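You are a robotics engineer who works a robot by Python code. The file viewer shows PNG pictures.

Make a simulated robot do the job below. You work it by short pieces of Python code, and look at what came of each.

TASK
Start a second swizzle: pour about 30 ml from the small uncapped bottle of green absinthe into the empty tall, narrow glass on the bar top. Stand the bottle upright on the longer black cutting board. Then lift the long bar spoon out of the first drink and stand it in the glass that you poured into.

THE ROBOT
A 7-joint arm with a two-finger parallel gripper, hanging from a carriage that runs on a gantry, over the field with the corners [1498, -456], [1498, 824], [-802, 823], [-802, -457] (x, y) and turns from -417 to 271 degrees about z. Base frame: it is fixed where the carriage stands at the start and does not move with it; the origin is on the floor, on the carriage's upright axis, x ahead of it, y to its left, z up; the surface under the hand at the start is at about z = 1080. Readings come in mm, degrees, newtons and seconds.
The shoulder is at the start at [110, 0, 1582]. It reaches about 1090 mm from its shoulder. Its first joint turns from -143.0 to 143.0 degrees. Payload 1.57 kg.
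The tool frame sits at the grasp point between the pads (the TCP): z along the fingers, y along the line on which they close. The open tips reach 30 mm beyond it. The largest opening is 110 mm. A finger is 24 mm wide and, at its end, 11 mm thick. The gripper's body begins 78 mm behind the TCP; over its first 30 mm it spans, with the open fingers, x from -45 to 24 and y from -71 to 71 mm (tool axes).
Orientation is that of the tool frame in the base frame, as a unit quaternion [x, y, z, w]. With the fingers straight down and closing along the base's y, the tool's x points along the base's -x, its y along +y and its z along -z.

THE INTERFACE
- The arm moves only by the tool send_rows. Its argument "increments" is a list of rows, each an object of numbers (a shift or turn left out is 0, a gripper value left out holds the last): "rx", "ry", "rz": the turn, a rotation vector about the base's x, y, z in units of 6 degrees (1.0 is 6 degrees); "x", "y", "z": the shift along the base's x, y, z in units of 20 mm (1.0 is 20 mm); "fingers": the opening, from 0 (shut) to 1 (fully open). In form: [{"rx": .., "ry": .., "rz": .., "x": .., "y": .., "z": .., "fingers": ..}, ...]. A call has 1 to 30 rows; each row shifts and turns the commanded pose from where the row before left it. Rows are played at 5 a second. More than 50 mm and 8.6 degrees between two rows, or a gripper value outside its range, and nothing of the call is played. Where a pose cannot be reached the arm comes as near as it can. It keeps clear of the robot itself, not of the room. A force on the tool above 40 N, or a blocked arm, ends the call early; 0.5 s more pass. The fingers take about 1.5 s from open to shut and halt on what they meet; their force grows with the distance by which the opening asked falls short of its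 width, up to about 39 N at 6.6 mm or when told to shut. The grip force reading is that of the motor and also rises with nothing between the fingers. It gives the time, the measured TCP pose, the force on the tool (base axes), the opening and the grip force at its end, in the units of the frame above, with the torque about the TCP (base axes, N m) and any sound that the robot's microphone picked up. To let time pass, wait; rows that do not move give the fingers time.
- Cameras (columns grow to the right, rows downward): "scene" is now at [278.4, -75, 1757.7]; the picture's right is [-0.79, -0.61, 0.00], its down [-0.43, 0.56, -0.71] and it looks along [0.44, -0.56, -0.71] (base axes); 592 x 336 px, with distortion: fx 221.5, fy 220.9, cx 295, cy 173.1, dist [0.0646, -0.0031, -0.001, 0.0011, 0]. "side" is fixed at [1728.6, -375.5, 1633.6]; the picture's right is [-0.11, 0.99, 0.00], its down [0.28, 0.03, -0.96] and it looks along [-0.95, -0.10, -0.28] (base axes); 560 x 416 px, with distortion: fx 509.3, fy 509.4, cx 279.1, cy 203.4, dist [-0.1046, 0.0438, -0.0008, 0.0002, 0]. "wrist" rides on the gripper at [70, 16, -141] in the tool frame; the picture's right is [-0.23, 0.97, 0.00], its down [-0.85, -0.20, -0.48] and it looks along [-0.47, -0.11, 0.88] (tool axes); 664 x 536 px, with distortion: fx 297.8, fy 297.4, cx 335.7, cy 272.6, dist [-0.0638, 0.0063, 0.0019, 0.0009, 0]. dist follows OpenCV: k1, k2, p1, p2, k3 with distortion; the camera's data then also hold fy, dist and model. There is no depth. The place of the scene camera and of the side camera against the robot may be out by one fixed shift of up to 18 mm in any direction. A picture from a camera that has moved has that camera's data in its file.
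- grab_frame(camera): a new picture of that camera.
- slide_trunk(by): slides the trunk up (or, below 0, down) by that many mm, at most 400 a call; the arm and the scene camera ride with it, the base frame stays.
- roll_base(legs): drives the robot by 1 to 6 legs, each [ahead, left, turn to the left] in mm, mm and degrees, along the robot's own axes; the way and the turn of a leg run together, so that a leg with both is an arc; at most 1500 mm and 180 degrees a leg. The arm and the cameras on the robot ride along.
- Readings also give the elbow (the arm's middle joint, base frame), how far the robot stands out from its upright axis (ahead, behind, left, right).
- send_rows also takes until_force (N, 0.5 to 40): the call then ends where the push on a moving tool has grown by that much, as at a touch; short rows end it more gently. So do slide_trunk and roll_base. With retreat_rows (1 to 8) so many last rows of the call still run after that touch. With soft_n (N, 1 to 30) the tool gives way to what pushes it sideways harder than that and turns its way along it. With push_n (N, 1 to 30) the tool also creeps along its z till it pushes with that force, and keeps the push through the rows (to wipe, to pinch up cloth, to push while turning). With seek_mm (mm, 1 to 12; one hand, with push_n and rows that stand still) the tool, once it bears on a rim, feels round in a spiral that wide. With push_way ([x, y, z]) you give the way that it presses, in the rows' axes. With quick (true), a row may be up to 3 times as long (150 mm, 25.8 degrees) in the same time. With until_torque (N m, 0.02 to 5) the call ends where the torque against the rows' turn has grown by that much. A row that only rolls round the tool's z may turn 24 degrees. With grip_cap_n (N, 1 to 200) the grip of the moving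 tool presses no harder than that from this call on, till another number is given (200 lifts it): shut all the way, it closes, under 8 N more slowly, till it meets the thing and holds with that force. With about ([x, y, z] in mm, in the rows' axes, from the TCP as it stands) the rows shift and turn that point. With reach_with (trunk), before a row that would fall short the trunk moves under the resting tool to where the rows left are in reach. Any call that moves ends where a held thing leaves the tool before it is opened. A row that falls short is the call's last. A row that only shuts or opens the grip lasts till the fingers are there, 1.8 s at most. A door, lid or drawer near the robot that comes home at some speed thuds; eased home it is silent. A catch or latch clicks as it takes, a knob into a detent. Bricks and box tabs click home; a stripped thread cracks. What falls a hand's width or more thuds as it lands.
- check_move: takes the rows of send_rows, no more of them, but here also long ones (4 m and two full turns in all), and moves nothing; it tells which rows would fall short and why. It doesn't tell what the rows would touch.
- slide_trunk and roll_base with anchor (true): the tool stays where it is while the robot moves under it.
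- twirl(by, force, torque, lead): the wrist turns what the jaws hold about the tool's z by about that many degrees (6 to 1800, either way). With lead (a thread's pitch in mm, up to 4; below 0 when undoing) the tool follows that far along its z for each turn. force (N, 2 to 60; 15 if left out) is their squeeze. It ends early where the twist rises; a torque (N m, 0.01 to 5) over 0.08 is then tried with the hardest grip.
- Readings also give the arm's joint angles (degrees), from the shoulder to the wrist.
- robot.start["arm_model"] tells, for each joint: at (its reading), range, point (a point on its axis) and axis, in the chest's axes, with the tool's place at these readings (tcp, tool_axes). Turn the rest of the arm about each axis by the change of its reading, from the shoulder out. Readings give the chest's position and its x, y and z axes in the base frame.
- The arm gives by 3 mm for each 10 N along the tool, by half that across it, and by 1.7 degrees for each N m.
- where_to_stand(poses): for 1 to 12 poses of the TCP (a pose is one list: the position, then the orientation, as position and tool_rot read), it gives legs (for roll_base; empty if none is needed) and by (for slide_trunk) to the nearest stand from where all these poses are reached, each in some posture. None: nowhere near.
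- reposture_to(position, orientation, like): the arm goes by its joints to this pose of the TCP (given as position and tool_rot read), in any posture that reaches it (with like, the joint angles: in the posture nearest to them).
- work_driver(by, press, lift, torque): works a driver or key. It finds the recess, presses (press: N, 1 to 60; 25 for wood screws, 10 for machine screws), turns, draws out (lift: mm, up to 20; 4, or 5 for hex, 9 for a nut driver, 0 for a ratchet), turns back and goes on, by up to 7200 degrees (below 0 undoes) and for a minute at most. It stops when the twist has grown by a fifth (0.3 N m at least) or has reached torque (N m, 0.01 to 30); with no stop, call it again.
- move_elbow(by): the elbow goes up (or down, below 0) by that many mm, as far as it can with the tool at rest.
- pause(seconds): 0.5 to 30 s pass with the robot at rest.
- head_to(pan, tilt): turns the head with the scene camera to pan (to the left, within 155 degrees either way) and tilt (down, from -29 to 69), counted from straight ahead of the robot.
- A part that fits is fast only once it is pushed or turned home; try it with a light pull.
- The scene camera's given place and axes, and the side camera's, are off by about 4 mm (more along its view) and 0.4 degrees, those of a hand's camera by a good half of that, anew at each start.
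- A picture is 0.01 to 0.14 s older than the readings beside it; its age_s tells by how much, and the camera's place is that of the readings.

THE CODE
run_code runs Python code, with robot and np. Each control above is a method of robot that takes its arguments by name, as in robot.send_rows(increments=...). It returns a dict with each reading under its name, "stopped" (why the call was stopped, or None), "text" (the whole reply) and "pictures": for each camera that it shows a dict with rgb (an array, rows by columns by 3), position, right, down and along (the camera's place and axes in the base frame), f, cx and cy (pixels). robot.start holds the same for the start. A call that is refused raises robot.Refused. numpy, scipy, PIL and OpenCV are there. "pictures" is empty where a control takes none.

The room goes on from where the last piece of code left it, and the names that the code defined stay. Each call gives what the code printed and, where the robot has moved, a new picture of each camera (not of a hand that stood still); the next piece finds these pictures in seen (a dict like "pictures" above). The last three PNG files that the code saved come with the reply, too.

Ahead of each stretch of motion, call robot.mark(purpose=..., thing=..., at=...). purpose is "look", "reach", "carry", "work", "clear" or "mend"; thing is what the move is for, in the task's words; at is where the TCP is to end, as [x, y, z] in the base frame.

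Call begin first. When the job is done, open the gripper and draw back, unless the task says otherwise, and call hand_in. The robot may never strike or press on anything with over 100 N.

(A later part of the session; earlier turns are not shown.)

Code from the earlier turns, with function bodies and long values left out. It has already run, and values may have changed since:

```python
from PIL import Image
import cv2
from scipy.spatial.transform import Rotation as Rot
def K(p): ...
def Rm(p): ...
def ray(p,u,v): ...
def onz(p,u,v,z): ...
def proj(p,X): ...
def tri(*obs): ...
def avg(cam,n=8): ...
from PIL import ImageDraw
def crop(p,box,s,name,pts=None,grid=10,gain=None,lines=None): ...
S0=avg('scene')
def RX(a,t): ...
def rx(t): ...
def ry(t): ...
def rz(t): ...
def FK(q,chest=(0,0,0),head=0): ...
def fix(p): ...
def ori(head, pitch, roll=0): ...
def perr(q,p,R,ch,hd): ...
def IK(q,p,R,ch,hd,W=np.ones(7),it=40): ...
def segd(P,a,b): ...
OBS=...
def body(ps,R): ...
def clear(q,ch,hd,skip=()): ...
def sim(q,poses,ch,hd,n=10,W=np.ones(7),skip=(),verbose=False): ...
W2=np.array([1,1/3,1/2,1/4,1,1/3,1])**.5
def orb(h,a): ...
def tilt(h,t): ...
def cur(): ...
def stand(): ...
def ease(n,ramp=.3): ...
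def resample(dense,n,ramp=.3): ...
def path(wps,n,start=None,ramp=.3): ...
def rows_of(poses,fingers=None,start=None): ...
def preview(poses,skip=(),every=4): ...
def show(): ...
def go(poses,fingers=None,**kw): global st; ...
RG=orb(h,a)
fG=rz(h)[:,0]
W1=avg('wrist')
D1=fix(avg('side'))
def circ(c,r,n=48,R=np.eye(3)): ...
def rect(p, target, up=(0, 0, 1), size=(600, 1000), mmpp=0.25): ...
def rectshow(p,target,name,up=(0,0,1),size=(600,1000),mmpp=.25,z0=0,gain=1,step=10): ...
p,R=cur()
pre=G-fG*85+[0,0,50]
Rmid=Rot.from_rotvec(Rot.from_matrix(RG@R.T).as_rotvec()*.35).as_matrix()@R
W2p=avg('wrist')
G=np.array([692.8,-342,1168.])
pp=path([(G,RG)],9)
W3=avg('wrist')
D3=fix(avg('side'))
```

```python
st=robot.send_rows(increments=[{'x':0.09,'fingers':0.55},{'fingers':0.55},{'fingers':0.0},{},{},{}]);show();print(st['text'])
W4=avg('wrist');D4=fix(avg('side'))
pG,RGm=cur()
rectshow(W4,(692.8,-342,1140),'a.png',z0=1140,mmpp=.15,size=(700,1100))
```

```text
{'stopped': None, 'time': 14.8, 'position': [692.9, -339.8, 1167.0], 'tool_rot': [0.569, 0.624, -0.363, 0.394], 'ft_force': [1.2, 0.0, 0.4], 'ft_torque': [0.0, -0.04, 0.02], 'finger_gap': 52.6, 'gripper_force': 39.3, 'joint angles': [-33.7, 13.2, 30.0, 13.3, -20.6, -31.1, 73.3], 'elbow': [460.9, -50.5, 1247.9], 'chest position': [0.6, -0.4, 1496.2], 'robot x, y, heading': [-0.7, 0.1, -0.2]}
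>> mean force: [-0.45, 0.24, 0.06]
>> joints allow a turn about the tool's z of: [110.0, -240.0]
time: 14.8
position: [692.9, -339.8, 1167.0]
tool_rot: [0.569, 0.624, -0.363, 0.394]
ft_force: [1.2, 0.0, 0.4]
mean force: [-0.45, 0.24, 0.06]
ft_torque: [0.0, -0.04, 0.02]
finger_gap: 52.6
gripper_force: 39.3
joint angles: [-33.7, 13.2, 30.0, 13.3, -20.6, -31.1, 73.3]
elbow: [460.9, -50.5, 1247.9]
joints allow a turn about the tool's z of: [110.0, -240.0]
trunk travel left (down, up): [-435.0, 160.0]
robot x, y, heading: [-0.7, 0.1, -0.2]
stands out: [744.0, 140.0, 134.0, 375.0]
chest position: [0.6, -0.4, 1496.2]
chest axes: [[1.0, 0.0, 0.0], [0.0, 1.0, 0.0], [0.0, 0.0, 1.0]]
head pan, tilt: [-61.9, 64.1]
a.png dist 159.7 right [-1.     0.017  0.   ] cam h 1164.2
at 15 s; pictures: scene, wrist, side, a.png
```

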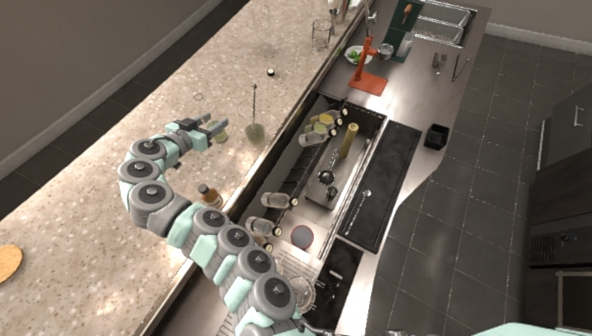

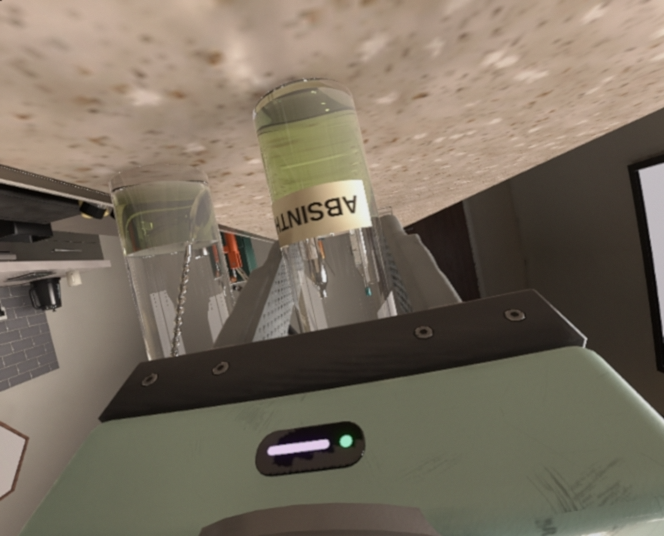

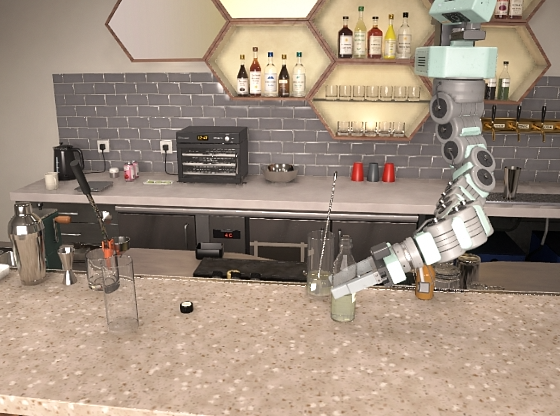

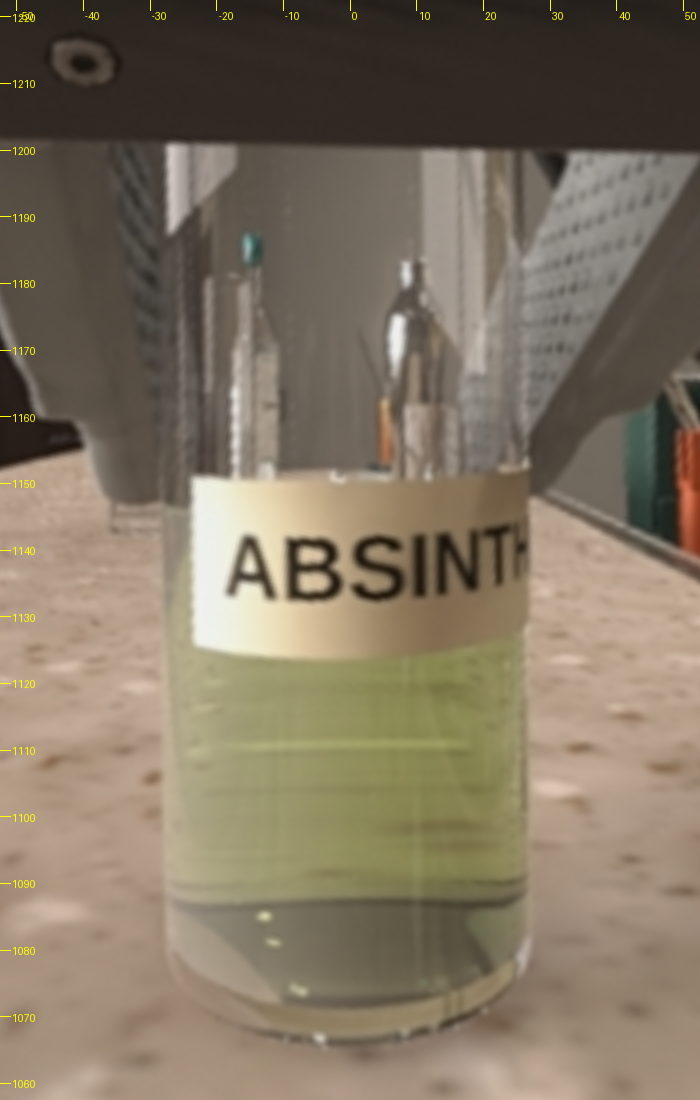

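```python
# bottle frame in the tool frame
bU=RGm.T@[0,0,1.]; bO=RGm.T@(np.array([693.2,-341.3,1082.])-pG)
def Vol(theta,rb=24.3,rn=9.7,H=192,h0=4.5,head=0,level=None):
    hs=np.linspace(h0,H,1500);r=np.interp(hs,[0,124,155,H],[rb,rb,rn,rn]);t=np.radians(theta)
    zl=H*np.cos(t)-rn*np.sin(t)+head if level is None else level
    s=np.clip((zl-hs*np.cos(t))/np.sin(t)/r,-1,1)
    return np.trapezoid(r*r*(np.arcsin(s)+np.pi/2+s*np.sqrt(1-s*s)),hs)/1000 if hasattr(np,'trapezoid') else np.trapz(r*r*(np.arcsin(s)+np.pi/2+s*np.sqrt(1-s*s)),hs)/1000
for th in np.arange(80,93,1.):print(th,round(Vol(th),1),round(Vol(th,head=2),1))
OBS['glass2']=((793.5,-814,1082),(793.5,-814,1215),34)
for cp,hc in (((850,-300,1440),-35),((840,-310,1460),-35),((830,-330,1440),-45)):
    q=np.array(st['joint angles']);ch=(0,0,1656)
    q=sim(q,[(cp,orb(hc,25))],ch,0,W=W2)
    print([clear(q,(0,y,1656),0)[0] for y in range(0,-421,-60)])
    ch=(0,-400,1656);ps=[]
    for t in (70,89):
        Tt=tilt(hc,t);ps.append((np.array([793,-814,1268])-Tt[:,2]*107,Tt@orb(hc,25)))
    q=sim(q,ps,ch,0,W=W2)
    q=sim(q,[((820,-690,1260),orb(-30,25))],ch,0,W=W2)
    ch=(-430,-400,1656)
    q=sim(q,[((115,-650,1130),orb(-30,25)),((115,-650,1026),orb(-30,25)),((30,-600,1100),orb(-30,25)),((250,-450,1340),orb(-15,25)),((524,-372,1335),orb(-10,25)),((524,-372,1515),orb(-10,25))],ch,0,W=W2)
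```

```text
80.0 195.0 207.1
81.0 183.3 196.4
82.0 170.6 184.3
83.0 157.3 171.5
84.0 143.6 158.0
85.0 129.7 144.2
86.0 115.7 130.2
87.0 101.7 116.0
88.0 87.9 102.0
89.0 74.4 88.1
90.0 61.4 74.6
91.0 49.0 61.6
92.0 37.5 49.1
[ 850 -300 1440] [-18.  15.  31.  17.  17. -22.  28.] err 0.1 (84, 'glass1') [(190, 'spoon'), (210, 'orange'), (258, 'glass1')] elbow [ 454. -127. 1459.]
[(190, 'spoon'), (136, 'spoon'), (87, 'spoon'), (48, 'spoon'), (32, 'spoon'), (49, 'spoon'), (88, 'spoon'), (135, 'spoon')]
[ 851. -732. 1231.] [ 31.  13.   0.  11.  82.  -7. -12.] err 0.1 (20, 'glass2') [(20, 'glass2'), (80, 'top'), (121, 'edge')] elbow [ 398. -575. 1293.]
[ 854. -726. 1266.] [ 39.  13.  -5.  11.  99.  -8. -19.] err 0.0 (20, 'glass2') [(23, 'glass2'), (100, 'top'), (121, 'edge')] elbow [ 399. -574. 1293.]
[ 820 -690 1260] [ -7.   9.  21.  18.   7. -16.  34.] err 0.1 (23, 'glass2') [(31, 'glass2'), (108, 'spoon'), (114, 'glass1')] elbow [ 395. -537. 1334.]
[ 115 -650 1130] [ 14.  -7.  21.  30. -10. -15.  56.] err 0.0 (148, 'muddler') [(158, 'top'), (170, 'muddler'), (201, 'rail')] elbow [-316. -529. 1248.]
[ 115 -650 1026] [ 12.  -5.  10.  23. -33.  -7.  59.] err 0.0 (54, 'top') [(54, 'top'), (130, 'muddler'), (174, 'rail')] elbow [-303. -480. 1193.]
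[  30 -600 1100] [ 16. -12.  15.  32. -27. -13.  58.] err 0.0 (62, 'top') [(128, 'top'), (243, 'muddler'), (270, 'rail')] elbow [-400. -467. 1235.]
[ 250 -450 1340] [ -5.   3. -30.  36. -45. -21. -33.] err 9.1 (152, 'top') [(220, 'spoon'), (270, 'glass1'), (296, 'rail')] elbow [-136. -247. 1374.]
[ 524 -372 1335] [ 21.  17. -21.  11. -49. -14.  26.] err 0.0 (23, 'spoon') [(35, 'spoon'), (66, 'glass1'), (195, 'orange')] elbow [  68. -350. 1413.]
[ 524 -372 1515] [ 26.  23. -26.  13. -43. -21.  19.] err 0.0 (31, 'spoon') [(126, 'spoon'), (236, 'glass1'), (336, 'orange')] elbow [  90. -356. 1527.]
[ 840 -310 1460] [-16.  16.  32.  18.  20. -23.  27.] err 0.0 (85, 'glass1') [(184, 'spoon'), (222, 'orange'), (265, 'glass1')] elbow [ 448. -139. 1470.]
[(184, 'spoon'), (132, 'spoon'), (87, 'spoon'), (54, 'spoon'), (45, 'spoon'), (66, 'spoon'), (104, 'spoon'), (150, 'spoon')]
[ 851. -732. 1231.] [ 31.  13.   0.  11.  82.  -7. -12.] err 0.1 (20, 'glass2') [(20, 'glass2'), (80, 'top'), (121, 'edge')] elbow [ 398. -575. 1293.]
[ 854. -726. 1266.] [ 39.  13.  -5.  11. 100.  -8. -19.] err 0.0 (20, 'glass2') [(23, 'glass2'), (100, 'top'), (121, 'edge')] elbow [ 399. -574. 1293.]
[ 820 -690 1260] [ -7.   9.  22.  18.   7. -16.  34.] err 0.1 (23, 'glass2') [(31, 'glass2'), (108, 'spoon'), (114, 'glass1')] elbow [ 394. -538. 1335.]
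[ 115 -650 1130] [ 14.  -7.  21.  30. -10. -15.  56.] err 0.0 (148, 'muddler') [(158, 'top'), (170, 'muddler'), (201, 'rail')] elbow [-316. -531. 1249.]
[ 115 -650 1026] [ 11.  -5.  10.  23. -34.  -8.  60.] err 0.0 (54, 'top') [(54, 'top'), (130, 'muddler'), (174, 'rail')] elbow [-304. -482. 1194.]
[  30 -600 1100] [ 15. -12.  15.  32. -27. -13.  59.] err 0.0 (62, 'top') [(128, 'top'), (243, 'muddler'), (270, 'rail')] elbow [-400. -469. 1236.]
[ 250 -450 1340] [ -5.   3. -30.  36. -45. -21. -33.] err 9.1 (152, 'top') [(220, 'spoon'), (270, 'glass1'), (296, 'rail')] elbow [-136. -247. 1374.]
[ 524 -372 1335] [ 21.  17. -21.  11. -49. -14.  26.] err 0.0 (23, 'spoon') [(35, 'spoon'), (66, 'glass1'), (195, 'orange')] elbow [  68. -350. 1413.]
[ 524 -372 1515] [ 26.  23. -26.  13. -43. -21.  19.] err 0.0 (31, 'spoon') [(126, 'spoon'), (236, 'glass1'), (336, 'orange')] elbow [  90. -356. 1527.]
[ 830 -330 1440] [-22.  16.  32.  16.   7. -23.  35.] err 0.0 (82, 'glass1') [(202, 'spoon'), (213, 'orange'), (246, 'glass1')] elbow [ 461. -114. 1463.]
[(202, 'spoon'), (147, 'spoon'), (97, 'spoon'), (55, 'spoon'), (33, 'spoon'), (43, 'spoon'), (79, 'spoon'), (124, 'spoon')]
[ 864. -743. 1231.] [28. 14. -1. 10. 77. -2. -8.] err 0.1 (17, 'glass2') [(20, 'glass2'), (80, 'top'), (119, 'glass1')] elbow [ 420. -552. 1299.]
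[ 869. -738. 1266.] [ 34.  14.  -5.  10. 137.  -4. -56.] err 0.1 (20, 'glass2') [(23, 'glass2'), (100, 'top'), (119, 'glass1')] elbow [ 420. -553. 1299.]
[ 820 -690 1260] [-31.   7.  35.  13.  24. -13.  43.] err 0.1 (21, 'glass2') [(31, 'glass2'), (110, 'spoon'), (120, 'glass1')] elbow [ 392. -536. 1372.]
[ 115 -650 1130] [  5.  -8.  33.  29.  -9. -17.  85.] err 0.0 (148, 'muddler') [(158, 'top'), (170, 'muddler'), (201, 'rail')] elbow [-302. -582. 1299.]
[ 115 -650 1026] [-10.  -7.  20.  23. -37. -12.  93.] err 0.0 (54, 'top') [(54, 'top'), (130, 'muddler'), (174, 'rail')] elbow [-298. -547. 1224.]
[  30 -600 1100] [  5. -13.  28.  32. -28. -18.  90.] err 0.0 (62, 'top') [(128, 'top'), (243, 'muddler'), (270, 'rail')] elbow [-381. -545. 1277.]
[ 250 -450 1340] [ -5.   3. -30.  36. -45. -21. -33.] err 9.1 (152, 'top') [(220, 'spoon'), (270, 'glass1'), (296, 'rail')] elbow [-136. -247. 1374.]
[ 524 -372 1335] [ 21.  17. -21.  11. -49. -14.  26.] err 0.0 (23, 'spoon') [(35, 'spoon'), (66, 'glass1'), (195, 'orange')] elbow [  68. -350. 1413.]
[ 524 -372 1515] [ 26.  23. -26.  13. -43. -21.  19.] err 0.0 (31, 'spoon') [(126, 'spoon'), (236, 'glass1'), (336, 'orange')] elbow [  90. -356. 1527.]
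at 15 s; pictures: none, as the robot has not moved
```

```python
robot.mark(purpose="carry",thing="small uncapped bottle of green absinthe",at=[845,-725,1270])
st=robot.slide_trunk(by=160);show()
hc=-28
p,R=cur()
pp=path([((848,-300,1462),orb(hc,25))],13);preview(pp,every=3)
assert st['stopped'] is None
go(pp)
q=np.array(st['joint angles']);print([clear(q,(0,y,stand()[0][2]),0)[0] for y in range(0,-421,-60)])
W5=avg('wrist')
def bframe():
    p,R=cur();return p+R@bO,R@bU
def bshow(W,name,mmpp=.15):
    o,u=bframe();return rectshow(W,o+u*58,name,up=u,z0=58,mmpp=mmpp,size=(700,1100))
bshow(W5,'a.png')
```

```text
{'stopped': None, 'time': 17.4, 'position': [693.7, -340.2, 1326.0], 'tool_rot': [0.569, 0.624, -0.363, 0.394], 'ft_force': [-0.1, -0.1, -2.4], 'ft_torque': [0.04, 0.01, 0.01], 'finger_gap': 52.6, 'gripper_force': 38.4, 'joint angles': [-32.9, 13.3, 29.6, 13.5, -21.1, -31.3, 72.9], 'elbow': [462.5, -53.0, 1405.1], 'chest position': [0.4, -0.3, 1654.5], 'robot x, y, heading': [-0.7, 0.1, -0.2]}
max step 21.96747705677646 5.963399144280047
every row is in reach
0 [ 695. -340. 1327.] [-33.  13.  30.  14. -21. -31.  73.] 0.1 [(67, 'glass1'), (89, 'spoon'), (146, 'orange')]
3 [ 730. -331. 1358.] [-29.  12.  32.  17. -10. -30.  64.] 0.0 [(114, 'glass1'), (136, 'spoon'), (168, 'orange')]
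6 [ 779. -318. 1401.] [-21.  12.  33.  20.   4. -27.  51.] 0.0 [(171, 'spoon'), (185, 'glass1'), (195, 'orange')]
9 [ 827. -305. 1443.] [-15.  14.  32.  20.  20. -24.  31.] 0.0 [(176, 'spoon'), (214, 'orange'), (249, 'glass1')]
12 [ 848. -300. 1462.] [-12.  16.  30.  19.  27. -22.  20.] 0.1 [(169, 'spoon'), (220, 'orange'), (261, 'glass1')]
{'stopped': None, 'time': 20.3, 'position': [847.4, -300.6, 1464.2], 'tool_rot': [0.207, 0.819, -0.131, 0.519], 'ft_force': [-0.4, 0.0, -3.0], 'ft_torque': [0.0, 0.0, 0.03], 'finger_gap': 52.6, 'gripper_force': 38.8, 'joint angles': [-5.4, 16.1, 25.4, 20.3, 20.8, -23.7, 18.9], 'elbow': [449.7, -156.6, 1460.5], 'chest position': [-0.6, -0.5, 1657.2], 'robot x, y, heading': [-0.7, 0.1, -0.2]}
>> joints allow a turn about the tool's z of: [170.0, -190.0]
off [-0.6 -0.6  2.2] [ 0.15  0.24 -0.36]
[(164, 'spoon'), (113, 'spoon'), (69, 'spoon'), (40, 'spoon'), (41, 'spoon'), (70, 'spoon'), (112, 'spoon'), (161, 'spoon')]
a.png dist 158.7 right [-0.564 -0.826 -0.005] cam h 82.1
at 20 s; pictures: scene, wrist, side, a.png
```

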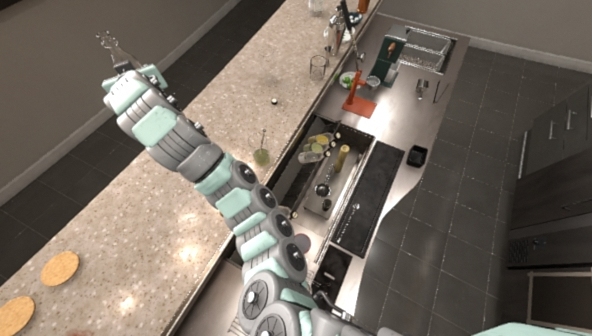

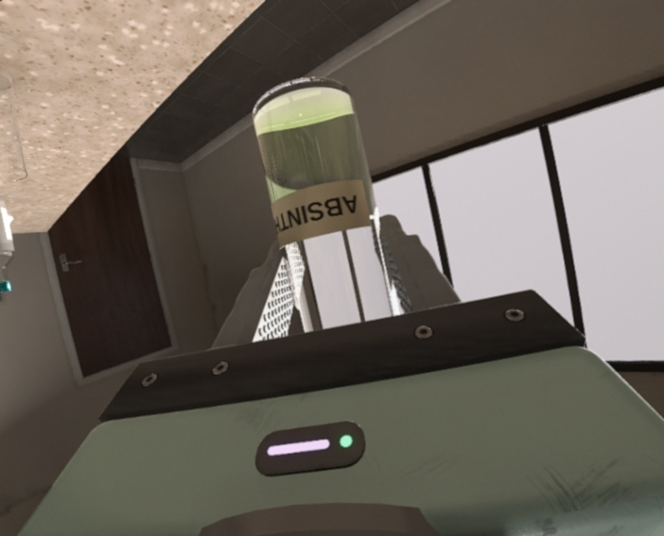

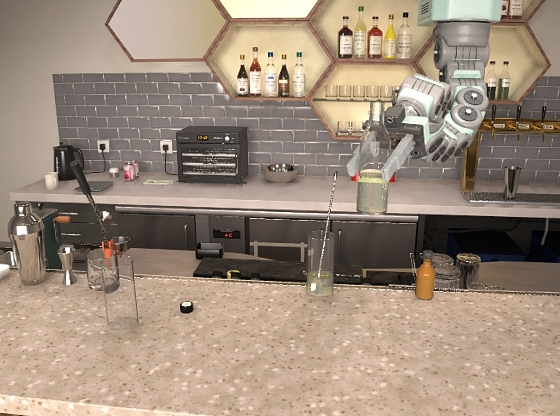

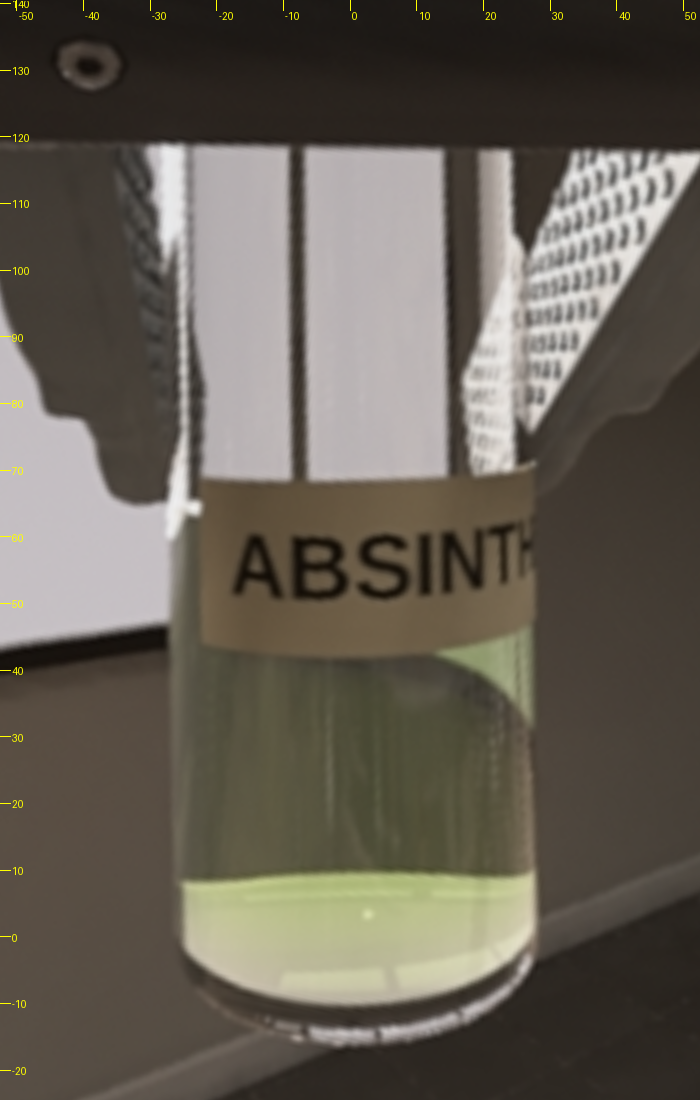

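```python
D5=fix(avg('side'))
ps,_=FK(st['joint angles'],*stand());print(ps.round(0))
def onx(p,u,v,x):
    o,d=ray(p,u,v);return o+d*(x-o[0])/d[0]
line=[(512,y,1378) for y in range(-366,60,10)]
crop(D5,(320,50,510,230),6,'a.png',pts=np.r_[proj(D5,line),proj(D5,ps)])
print(tri((fix(S0),291.5,177.7),(D5,335.2,172.5)),proj(W1,[(512,-366.5,1373.6)]))
```

```text
[[ 1.090e+02 -1.000e+00  1.742e+03]
 [ 1.090e+02 -1.000e+00  1.657e+03]
 [ 1.270e+02  1.000e+00  1.595e+03]
 [ 1.620e+02  4.000e+00  1.540e+03]
 [ 2.100e+02  8.000e+00  1.497e+03]
 [ 2.560e+02 -1.600e+01  1.457e+03]
 [ 2.910e+02 -6.300e+01  1.430e+03]
 [ 3.390e+02 -1.060e+02  1.421e+03]
 [ 3.940e+02 -1.390e+02  1.432e+03]
 [ 4.490e+02 -1.590e+02  1.461e+03]
 [ 4.970e+02 -1.620e+02  1.505e+03]
 [ 5.410e+02 -1.660e+02  1.545e+03]
 [ 6.000e+02 -1.800e+02  1.568e+03]
 [ 6.610e+02 -2.030e+02  1.565e+03]
 [ 7.090e+02 -2.290e+02  1.540e+03]
 [ 8.460e+02 -3.040e+02  1.466e+03]]
(array([ 512.1, -366.5, 1373.6]), [0.1, 0.1]) [[-12.88711228 498.68382899]]
at 20 s; pictures: a.png
```

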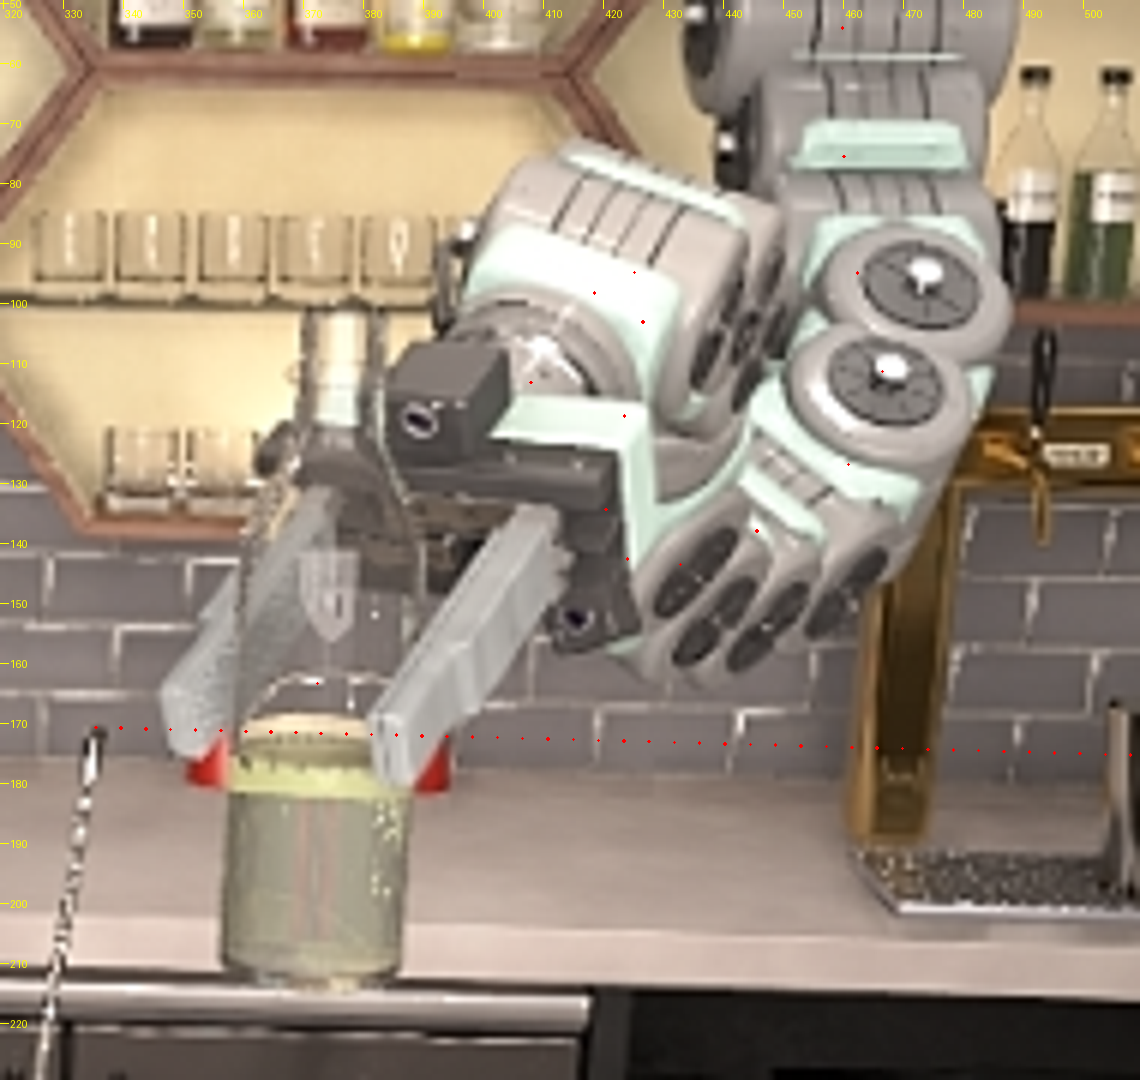

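```python
st=robot.roll_base(legs=[[0,-410,0]]);show()
W6=avg('wrist');D6=fix(avg('side'));S6=fix(avg('scene'))
GL=np.array([793.5,-814.])
gp=np.r_[circ((*GL,1236),33.3,24),circ((*GL,1082),33.3,24)]
crop(D6,(85,235,165,345),9,'a.png',pts=proj(D6,gp),gain=1.5)
c=proj(S6,[(*GL,1160)])[0].astype(int);print(c)
crop(S6,(c[0]-40,max(0,c[1]-40),c[0]+40,c[1]+40),10,'b.png',pts=proj(S6,gp),gain=1.5)
rectshow(W6,(*GL,1160),'c.png',z0=1160,mmpp=.3)
```

```text
{'stopped': None, 'time': 22.9, 'position': [850.8, -702.5, 1465.0], 'tool_rot': [0.2, 0.82, -0.127, 0.52], 'ft_force': [-0.1, -0.5, -2.4], 'ft_torque': [0.01, 0.0, -0.04], 'finger_gap': 52.6, 'gripper_force': 39.0, 'joint angles': [-5.0, 16.0, 25.3, 20.4, 21.3, -23.7, 18.6], 'elbow': [452.5, -561.7, 1460.8], 'chest position': [1.4, -408.1, 1658.6], 'robot x, y, heading': [3.3, -407.0, 0.5]}
[218 127]
c.png dist 213.1 right [-0.936 -0.352  0.   ] cam h 1461.8
at 23 s; pictures: scene, wrist, side, a.png, b.png, c.png
```

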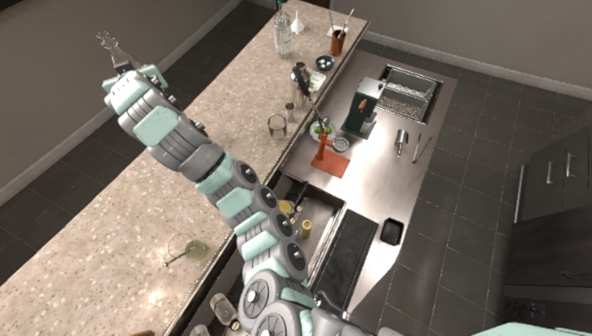

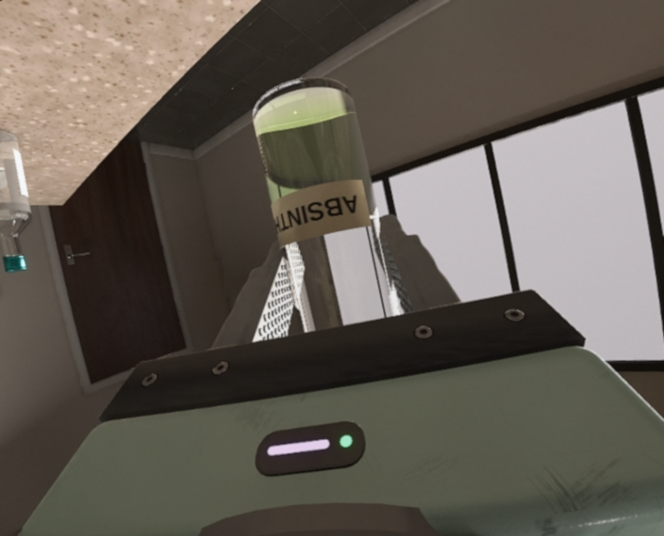

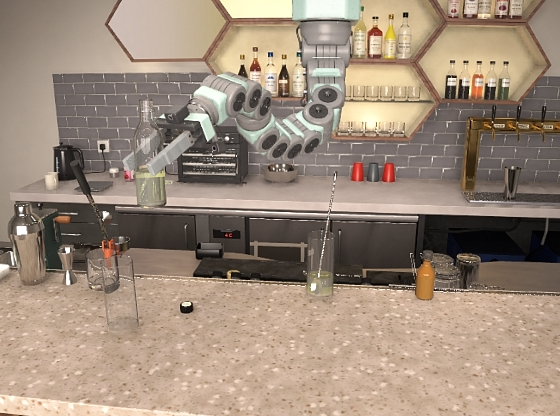

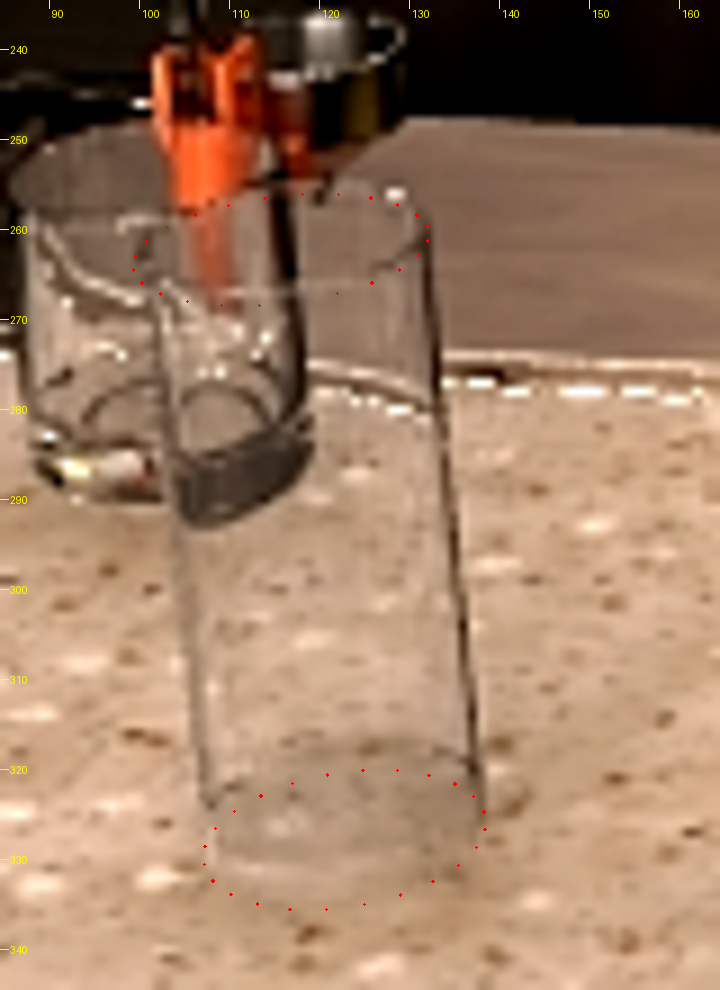

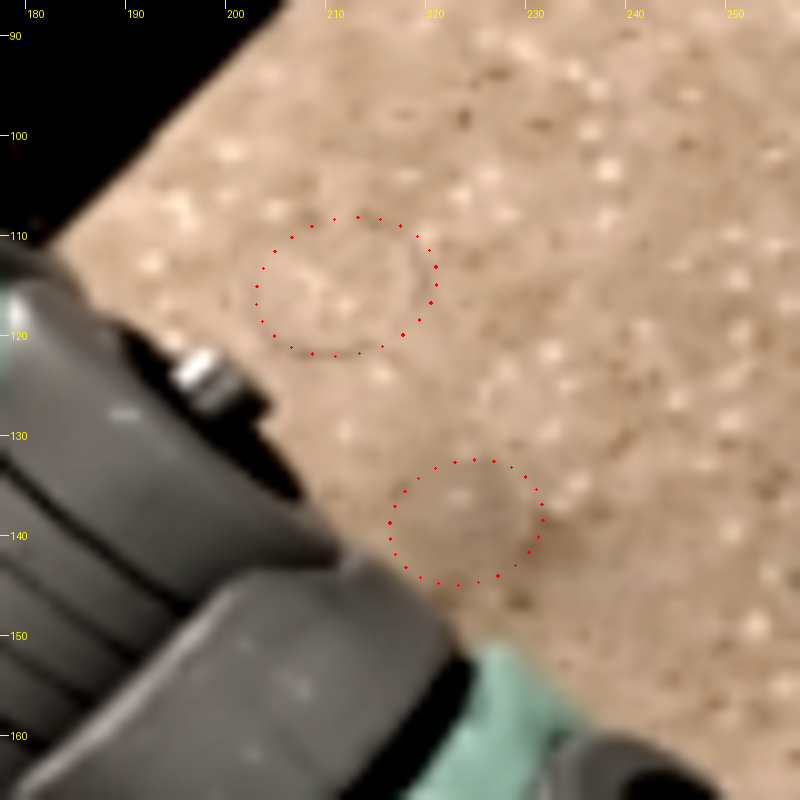

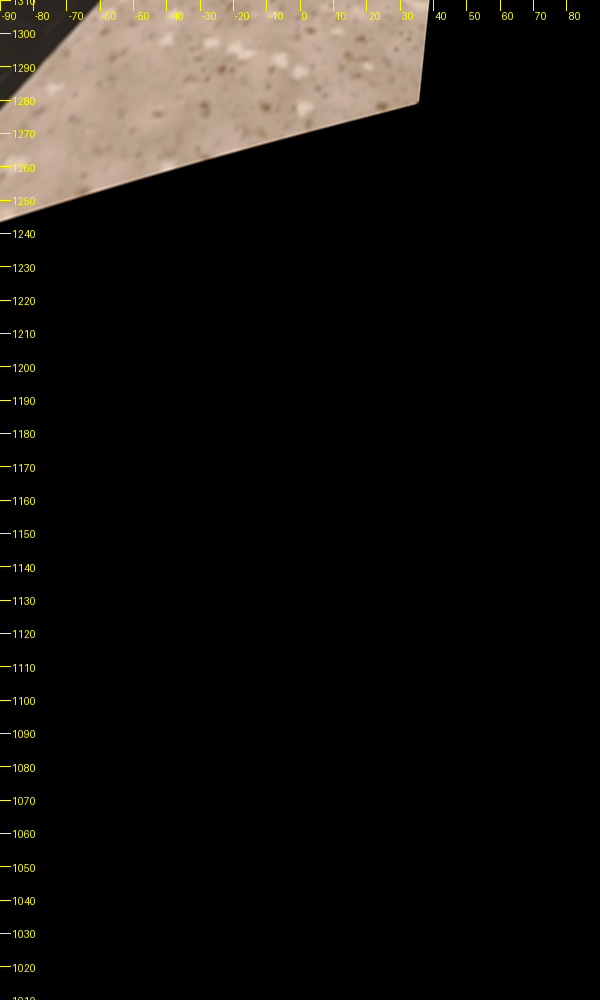

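```python
GL=np.array([793.,-813.]);RIM=1237.5
# upright tool orientation for the bottle as held
def upright(h):
    R=orb(h,25);u=R@bU;ax=np.cross(u,[0,0,1.]);return Rot.from_rotvec(ax).as_matrix()@R
hc=-28;pd=rz(hc-90)[:,0]
Ru=upright(hc);lipT=bO+bU*192+Ru.T@pd*9.7
def pourpose(t,dz=18,back=6):
    R=tilt(hc,t)@Ru;return np.r_[GL,RIM+dz]-pd*back-R@lipT,R
def state():
    p,R=cur();u=R@bU;print('tilt',round(np.degrees(np.arccos(u[2])),2),'lip',(p+R@lipT).round(1))
def bclear(p,R):
    hs=np.linspace(0,192,60);r=np.interp(hs,[0,125,156,170,174,178,192],[26.7,26.7,12,12,15,12,12])
    C=p+R@bO+np.outer(hs,R@bU);g=circ((*GL,RIM),33.3)
    return (np.linalg.norm(C[:,None]-g[None],axis=2)-r[:,None]).min()
pp=path([pourpose(76,dz=24,back=9)],22,ramp=.4);preview(pp,every=3);print([round(bclear(*x)) for x in pp])
robot.mark(purpose="work",thing="pour absinthe into the empty tall, narrow glass",at=pourpose(88.5)[0].round(1).tolist())
go(pp);state()
W7=avg('wrist');D7=fix(avg('side'));S7=fix(avg('scene'))
def bpts():
    p,R=cur();u=R@bU;a_=np.cross(u,R[:,1]);a_/=np.linalg.norm(a_);M=np.c_[a_,np.cross(u,a_),u];o=p+R@bO
    return np.r_[circ(o+u*192,12,12,M),circ(o,26,20,M)]
crop(D7,(85,200,215,345),7,'a.png',pts=proj(D7,np.r_[bpts(),circ((*GL,RIM),33.3,24)]))
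crop(S7,(165,85,255,165),10,'b.png',pts=proj(S7,np.r_[bpts(),circ((*GL,RIM),33.3,24)]))
bshow(W7,'c.png')
```

```text
max step 15.524727580218599 5.337286344089101
every row is in reach
0 [ 851. -703. 1465.] [ -5.  16.  25.  20.  22. -24.  19.] 0.0 [(150, 'spoon'), (204, 'glass2'), (210, 'glass1')]
3 [ 850. -703. 1451.] [ -3.  15.  25.  21.  24. -23.  22.] 0.0 [(155, 'spoon'), (187, 'glass2'), (211, 'glass1')]
6 [ 850. -704. 1416.] [  2.  14.  23.  20.  29. -21.  29.] 0.0 [(144, 'glass2'), (169, 'spoon'), (210, 'glass1')]
9 [ 849. -706. 1370.] [  7.  13.  19.  20.  36. -17.  34.] 0.0 [(95, 'glass2'), (180, 'spoon'), (204, 'glass1')]
12 [ 848. -708. 1324.] [ 13.  12.  15.  18.  46. -13.  30.] 0.1 [(58, 'glass2'), (181, 'top'), (188, 'spoon')]
15 [ 847. -709. 1280.] [ 22.  12.   8.  15.  64. -10.  13.] 0.0 [(40, 'glass2'), (130, 'top'), (177, 'edge')]
18 [ 846. -710. 1252.] [ 32.  12.   1.  13.  80. -10.  -6.] 0.1 [(34, 'glass2'), (100, 'top'), (134, 'edge')]
21 [ 846. -711. 1245.] [ 34.  13.  -0.  12.  85. -10. -11.] 0.0 [(27, 'glass2'), (93, 'top'), (123, 'edge')]
[143, 141, 139, 136, 131, 127, 124, 121, 120, 119, 114, 106, 95, 81, 65, 50, 38, 29, 23, 18, 16, 15]
{'stopped': None, 'time': 28.2, 'position': [845.6, -711.0, 1244.5], 'tool_rot': [0.48, 0.568, 0.399, 0.537], 'ft_force': [-0.3, -0.2, -2.3], 'ft_torque': [-0.03, 0.01, -0.03], 'finger_gap': 52.6, 'gripper_force': 39.0, 'joint angles': [37.5, 12.5, -2.6, 12.1, 80.5, -10.0, -10.6], 'elbow': [388.0, -584.8, 1289.5], 'chest position': [1.4, -408.5, 1658.6], 'robot x, y, heading': [3.3, -407.4, 0.5]}
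>> joints allow a turn about the tool's z of: [260.0, -160.0]
off [-0.1 -0.4 -0.4] [-0.23  0.04 -0.1 ]
tilt 75.78 lip [ 797.  -805.3 1261.5]
c.png dist 160.4 right [-0.204 -0.168 -0.964] cam h 80.4
at 29 s; pictures: scene, wrist, side, a.png, b.png, c.png
```

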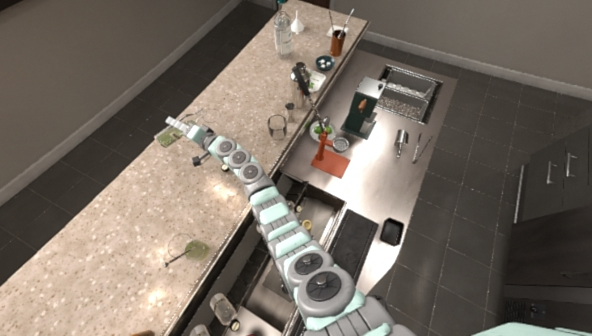

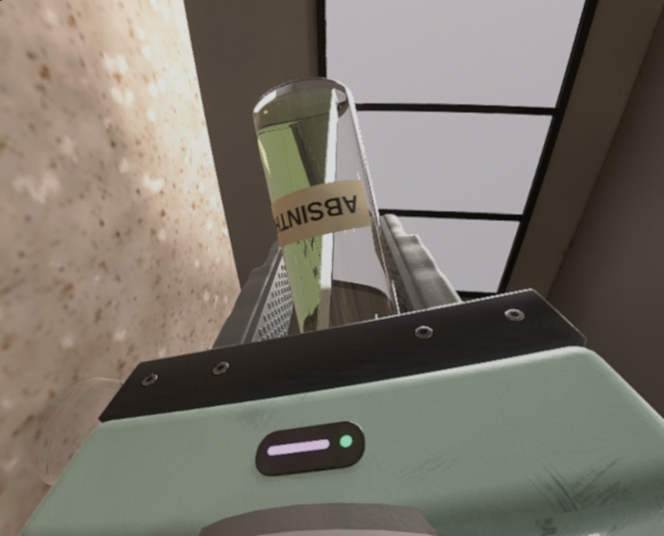

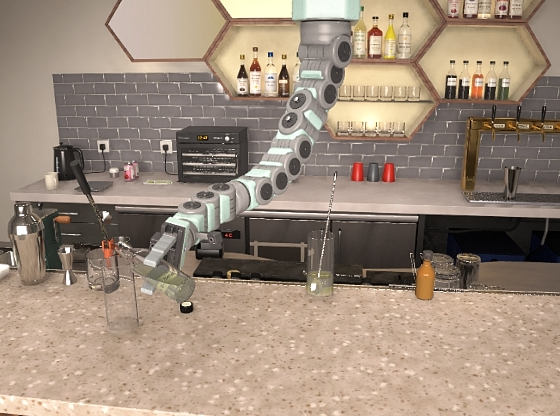

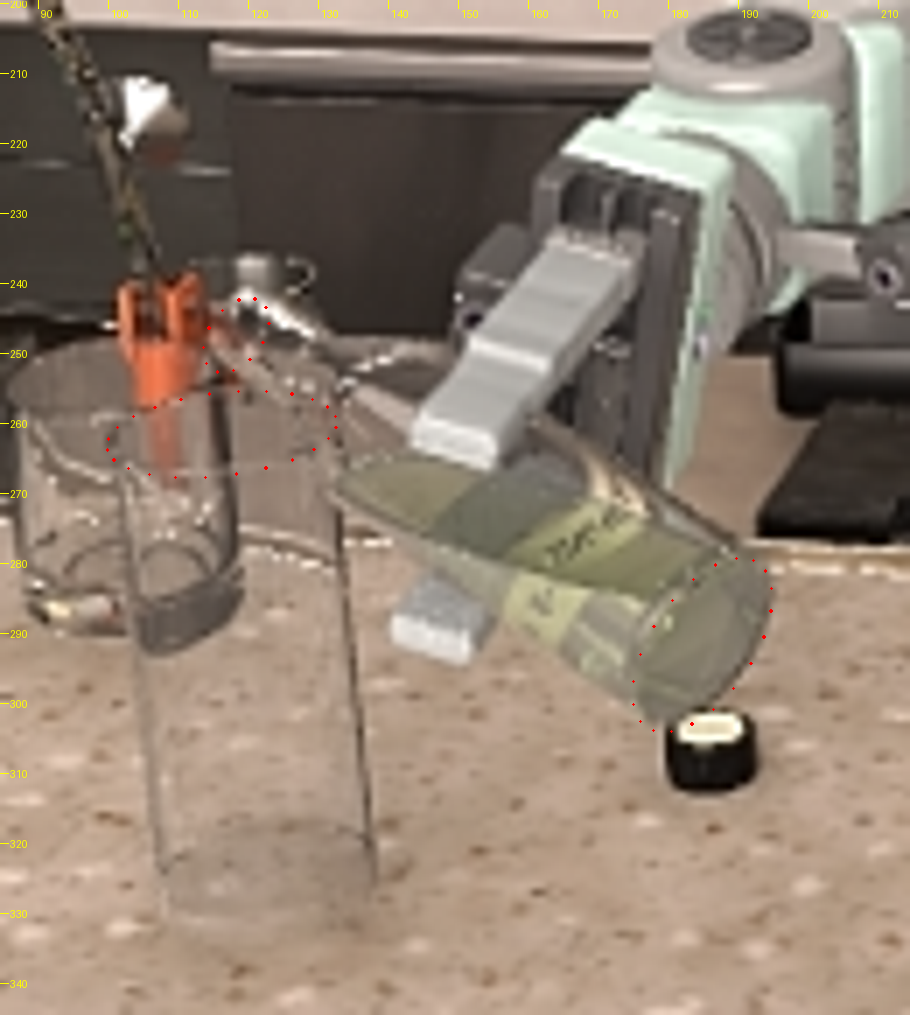

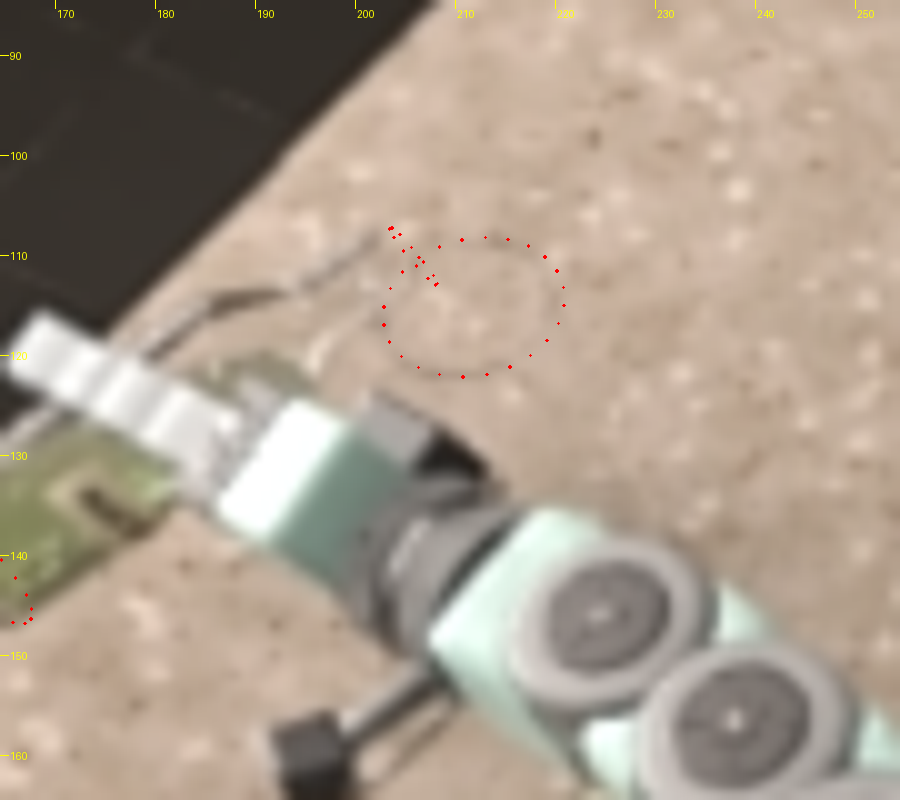

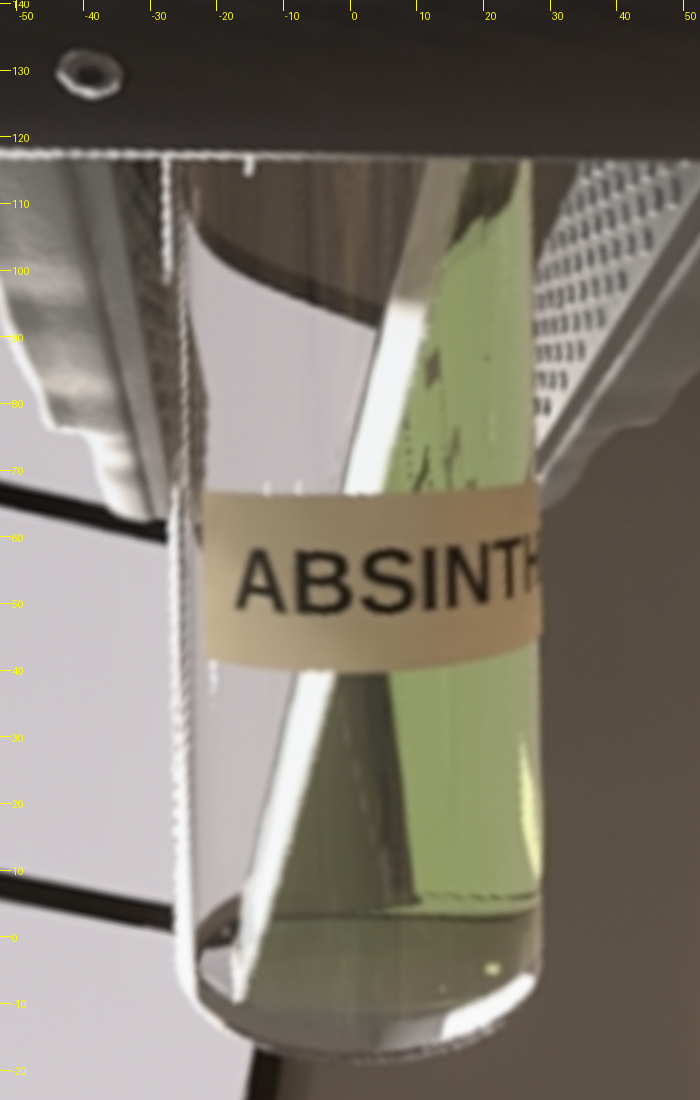

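```python
pp=path([pourpose(83.5,dz=18,back=4)],8,ramp=.5)
go(pp);state()
st=robot.pause(seconds=4);show();state()
F0=st['mean force']
W8=avg('wrist');D8=fix(avg('side',16));S8=fix(avg('scene'))
OB=np.array([693.4,-341.3,1082.])
def asW4(W):
    p=dict(W4);p['rgb']=W['rgb'];return p
def bshow(W,name,mmpp=.15): return rectshow(asW4(W),OB+[0,0,58],name,z0=58,mmpp=mmpp,size=(560,1100))
def side_by(ims,name):
    o=Image.new('RGB',(sum(i.width for i in ims),max(i.height for i in ims)));x=0
    for i in ims:o.paste(i,(x,0));x+=i.width
    o.save(name)
side_by([bshow(W5,None),bshow(W7,None),bshow(W8,None)],'a.png')
crop(D8,(85,200,215,345),7,'b.png')
```

```text
{'stopped': None, 'time': 30.8, 'position': [843.9, -713.6, 1253.0], 'tool_rot': [0.499, 0.527, 0.448, 0.522], 'ft_force': [0.7, -0.1, -3.1], 'ft_torque': [-0.06, 0.0, 0.02], 'finger_gap': 52.6, 'gripper_force': 38.2, 'joint angles': [41.9, 12.7, -4.8, 11.2, 87.4, -10.7, -13.7], 'elbow': [388.7, -592.8, 1287.9], 'chest position': [1.4, -408.5, 1658.6], 'robot x, y, heading': [3.3, -407.4, 0.5]}
>> joints allow a turn about the tool's z of: [250.0, -160.0]
off [-0.1  0.3  0.1] [0.21 0.18 0.13]
tilt 83.6 lip [ 795.  -809.3 1255.4]
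{'stopped': None, 'time': 35.0, 'position': [843.8, -713.7, 1253.0], 'tool_rot': [0.499, 0.527, 0.447, 0.523], 'ft_force': [-0.3, -0.8, -2.8], 'ft_torque': [-0.06, 0.06, 0.0], 'finger_gap': 52.6, 'gripper_force': 38.7, 'joint angles': [41.9, 12.7, -4.8, 11.2, 87.4, -10.7, -13.7], 'elbow': [388.7, -592.8, 1287.9], 'chest position': [1.4, -408.5, 1658.6], 'robot x, y, heading': [3.3, -407.4, 0.5]}
>> mean force: [0.13, 0.06, -3.05]
tilt 83.5 lip [ 794.8 -809.3 1255.6]
None dist 159.0 right [-1.     0.013  0.   ] cam h 82.2
None dist 159.0 right [-1.     0.013  0.   ] cam h 82.2
None dist 159.0 right [-1.     0.013  0.   ] cam h 82.2
at 35 s; pictures: scene, wrist, side, a.png, b.png
```

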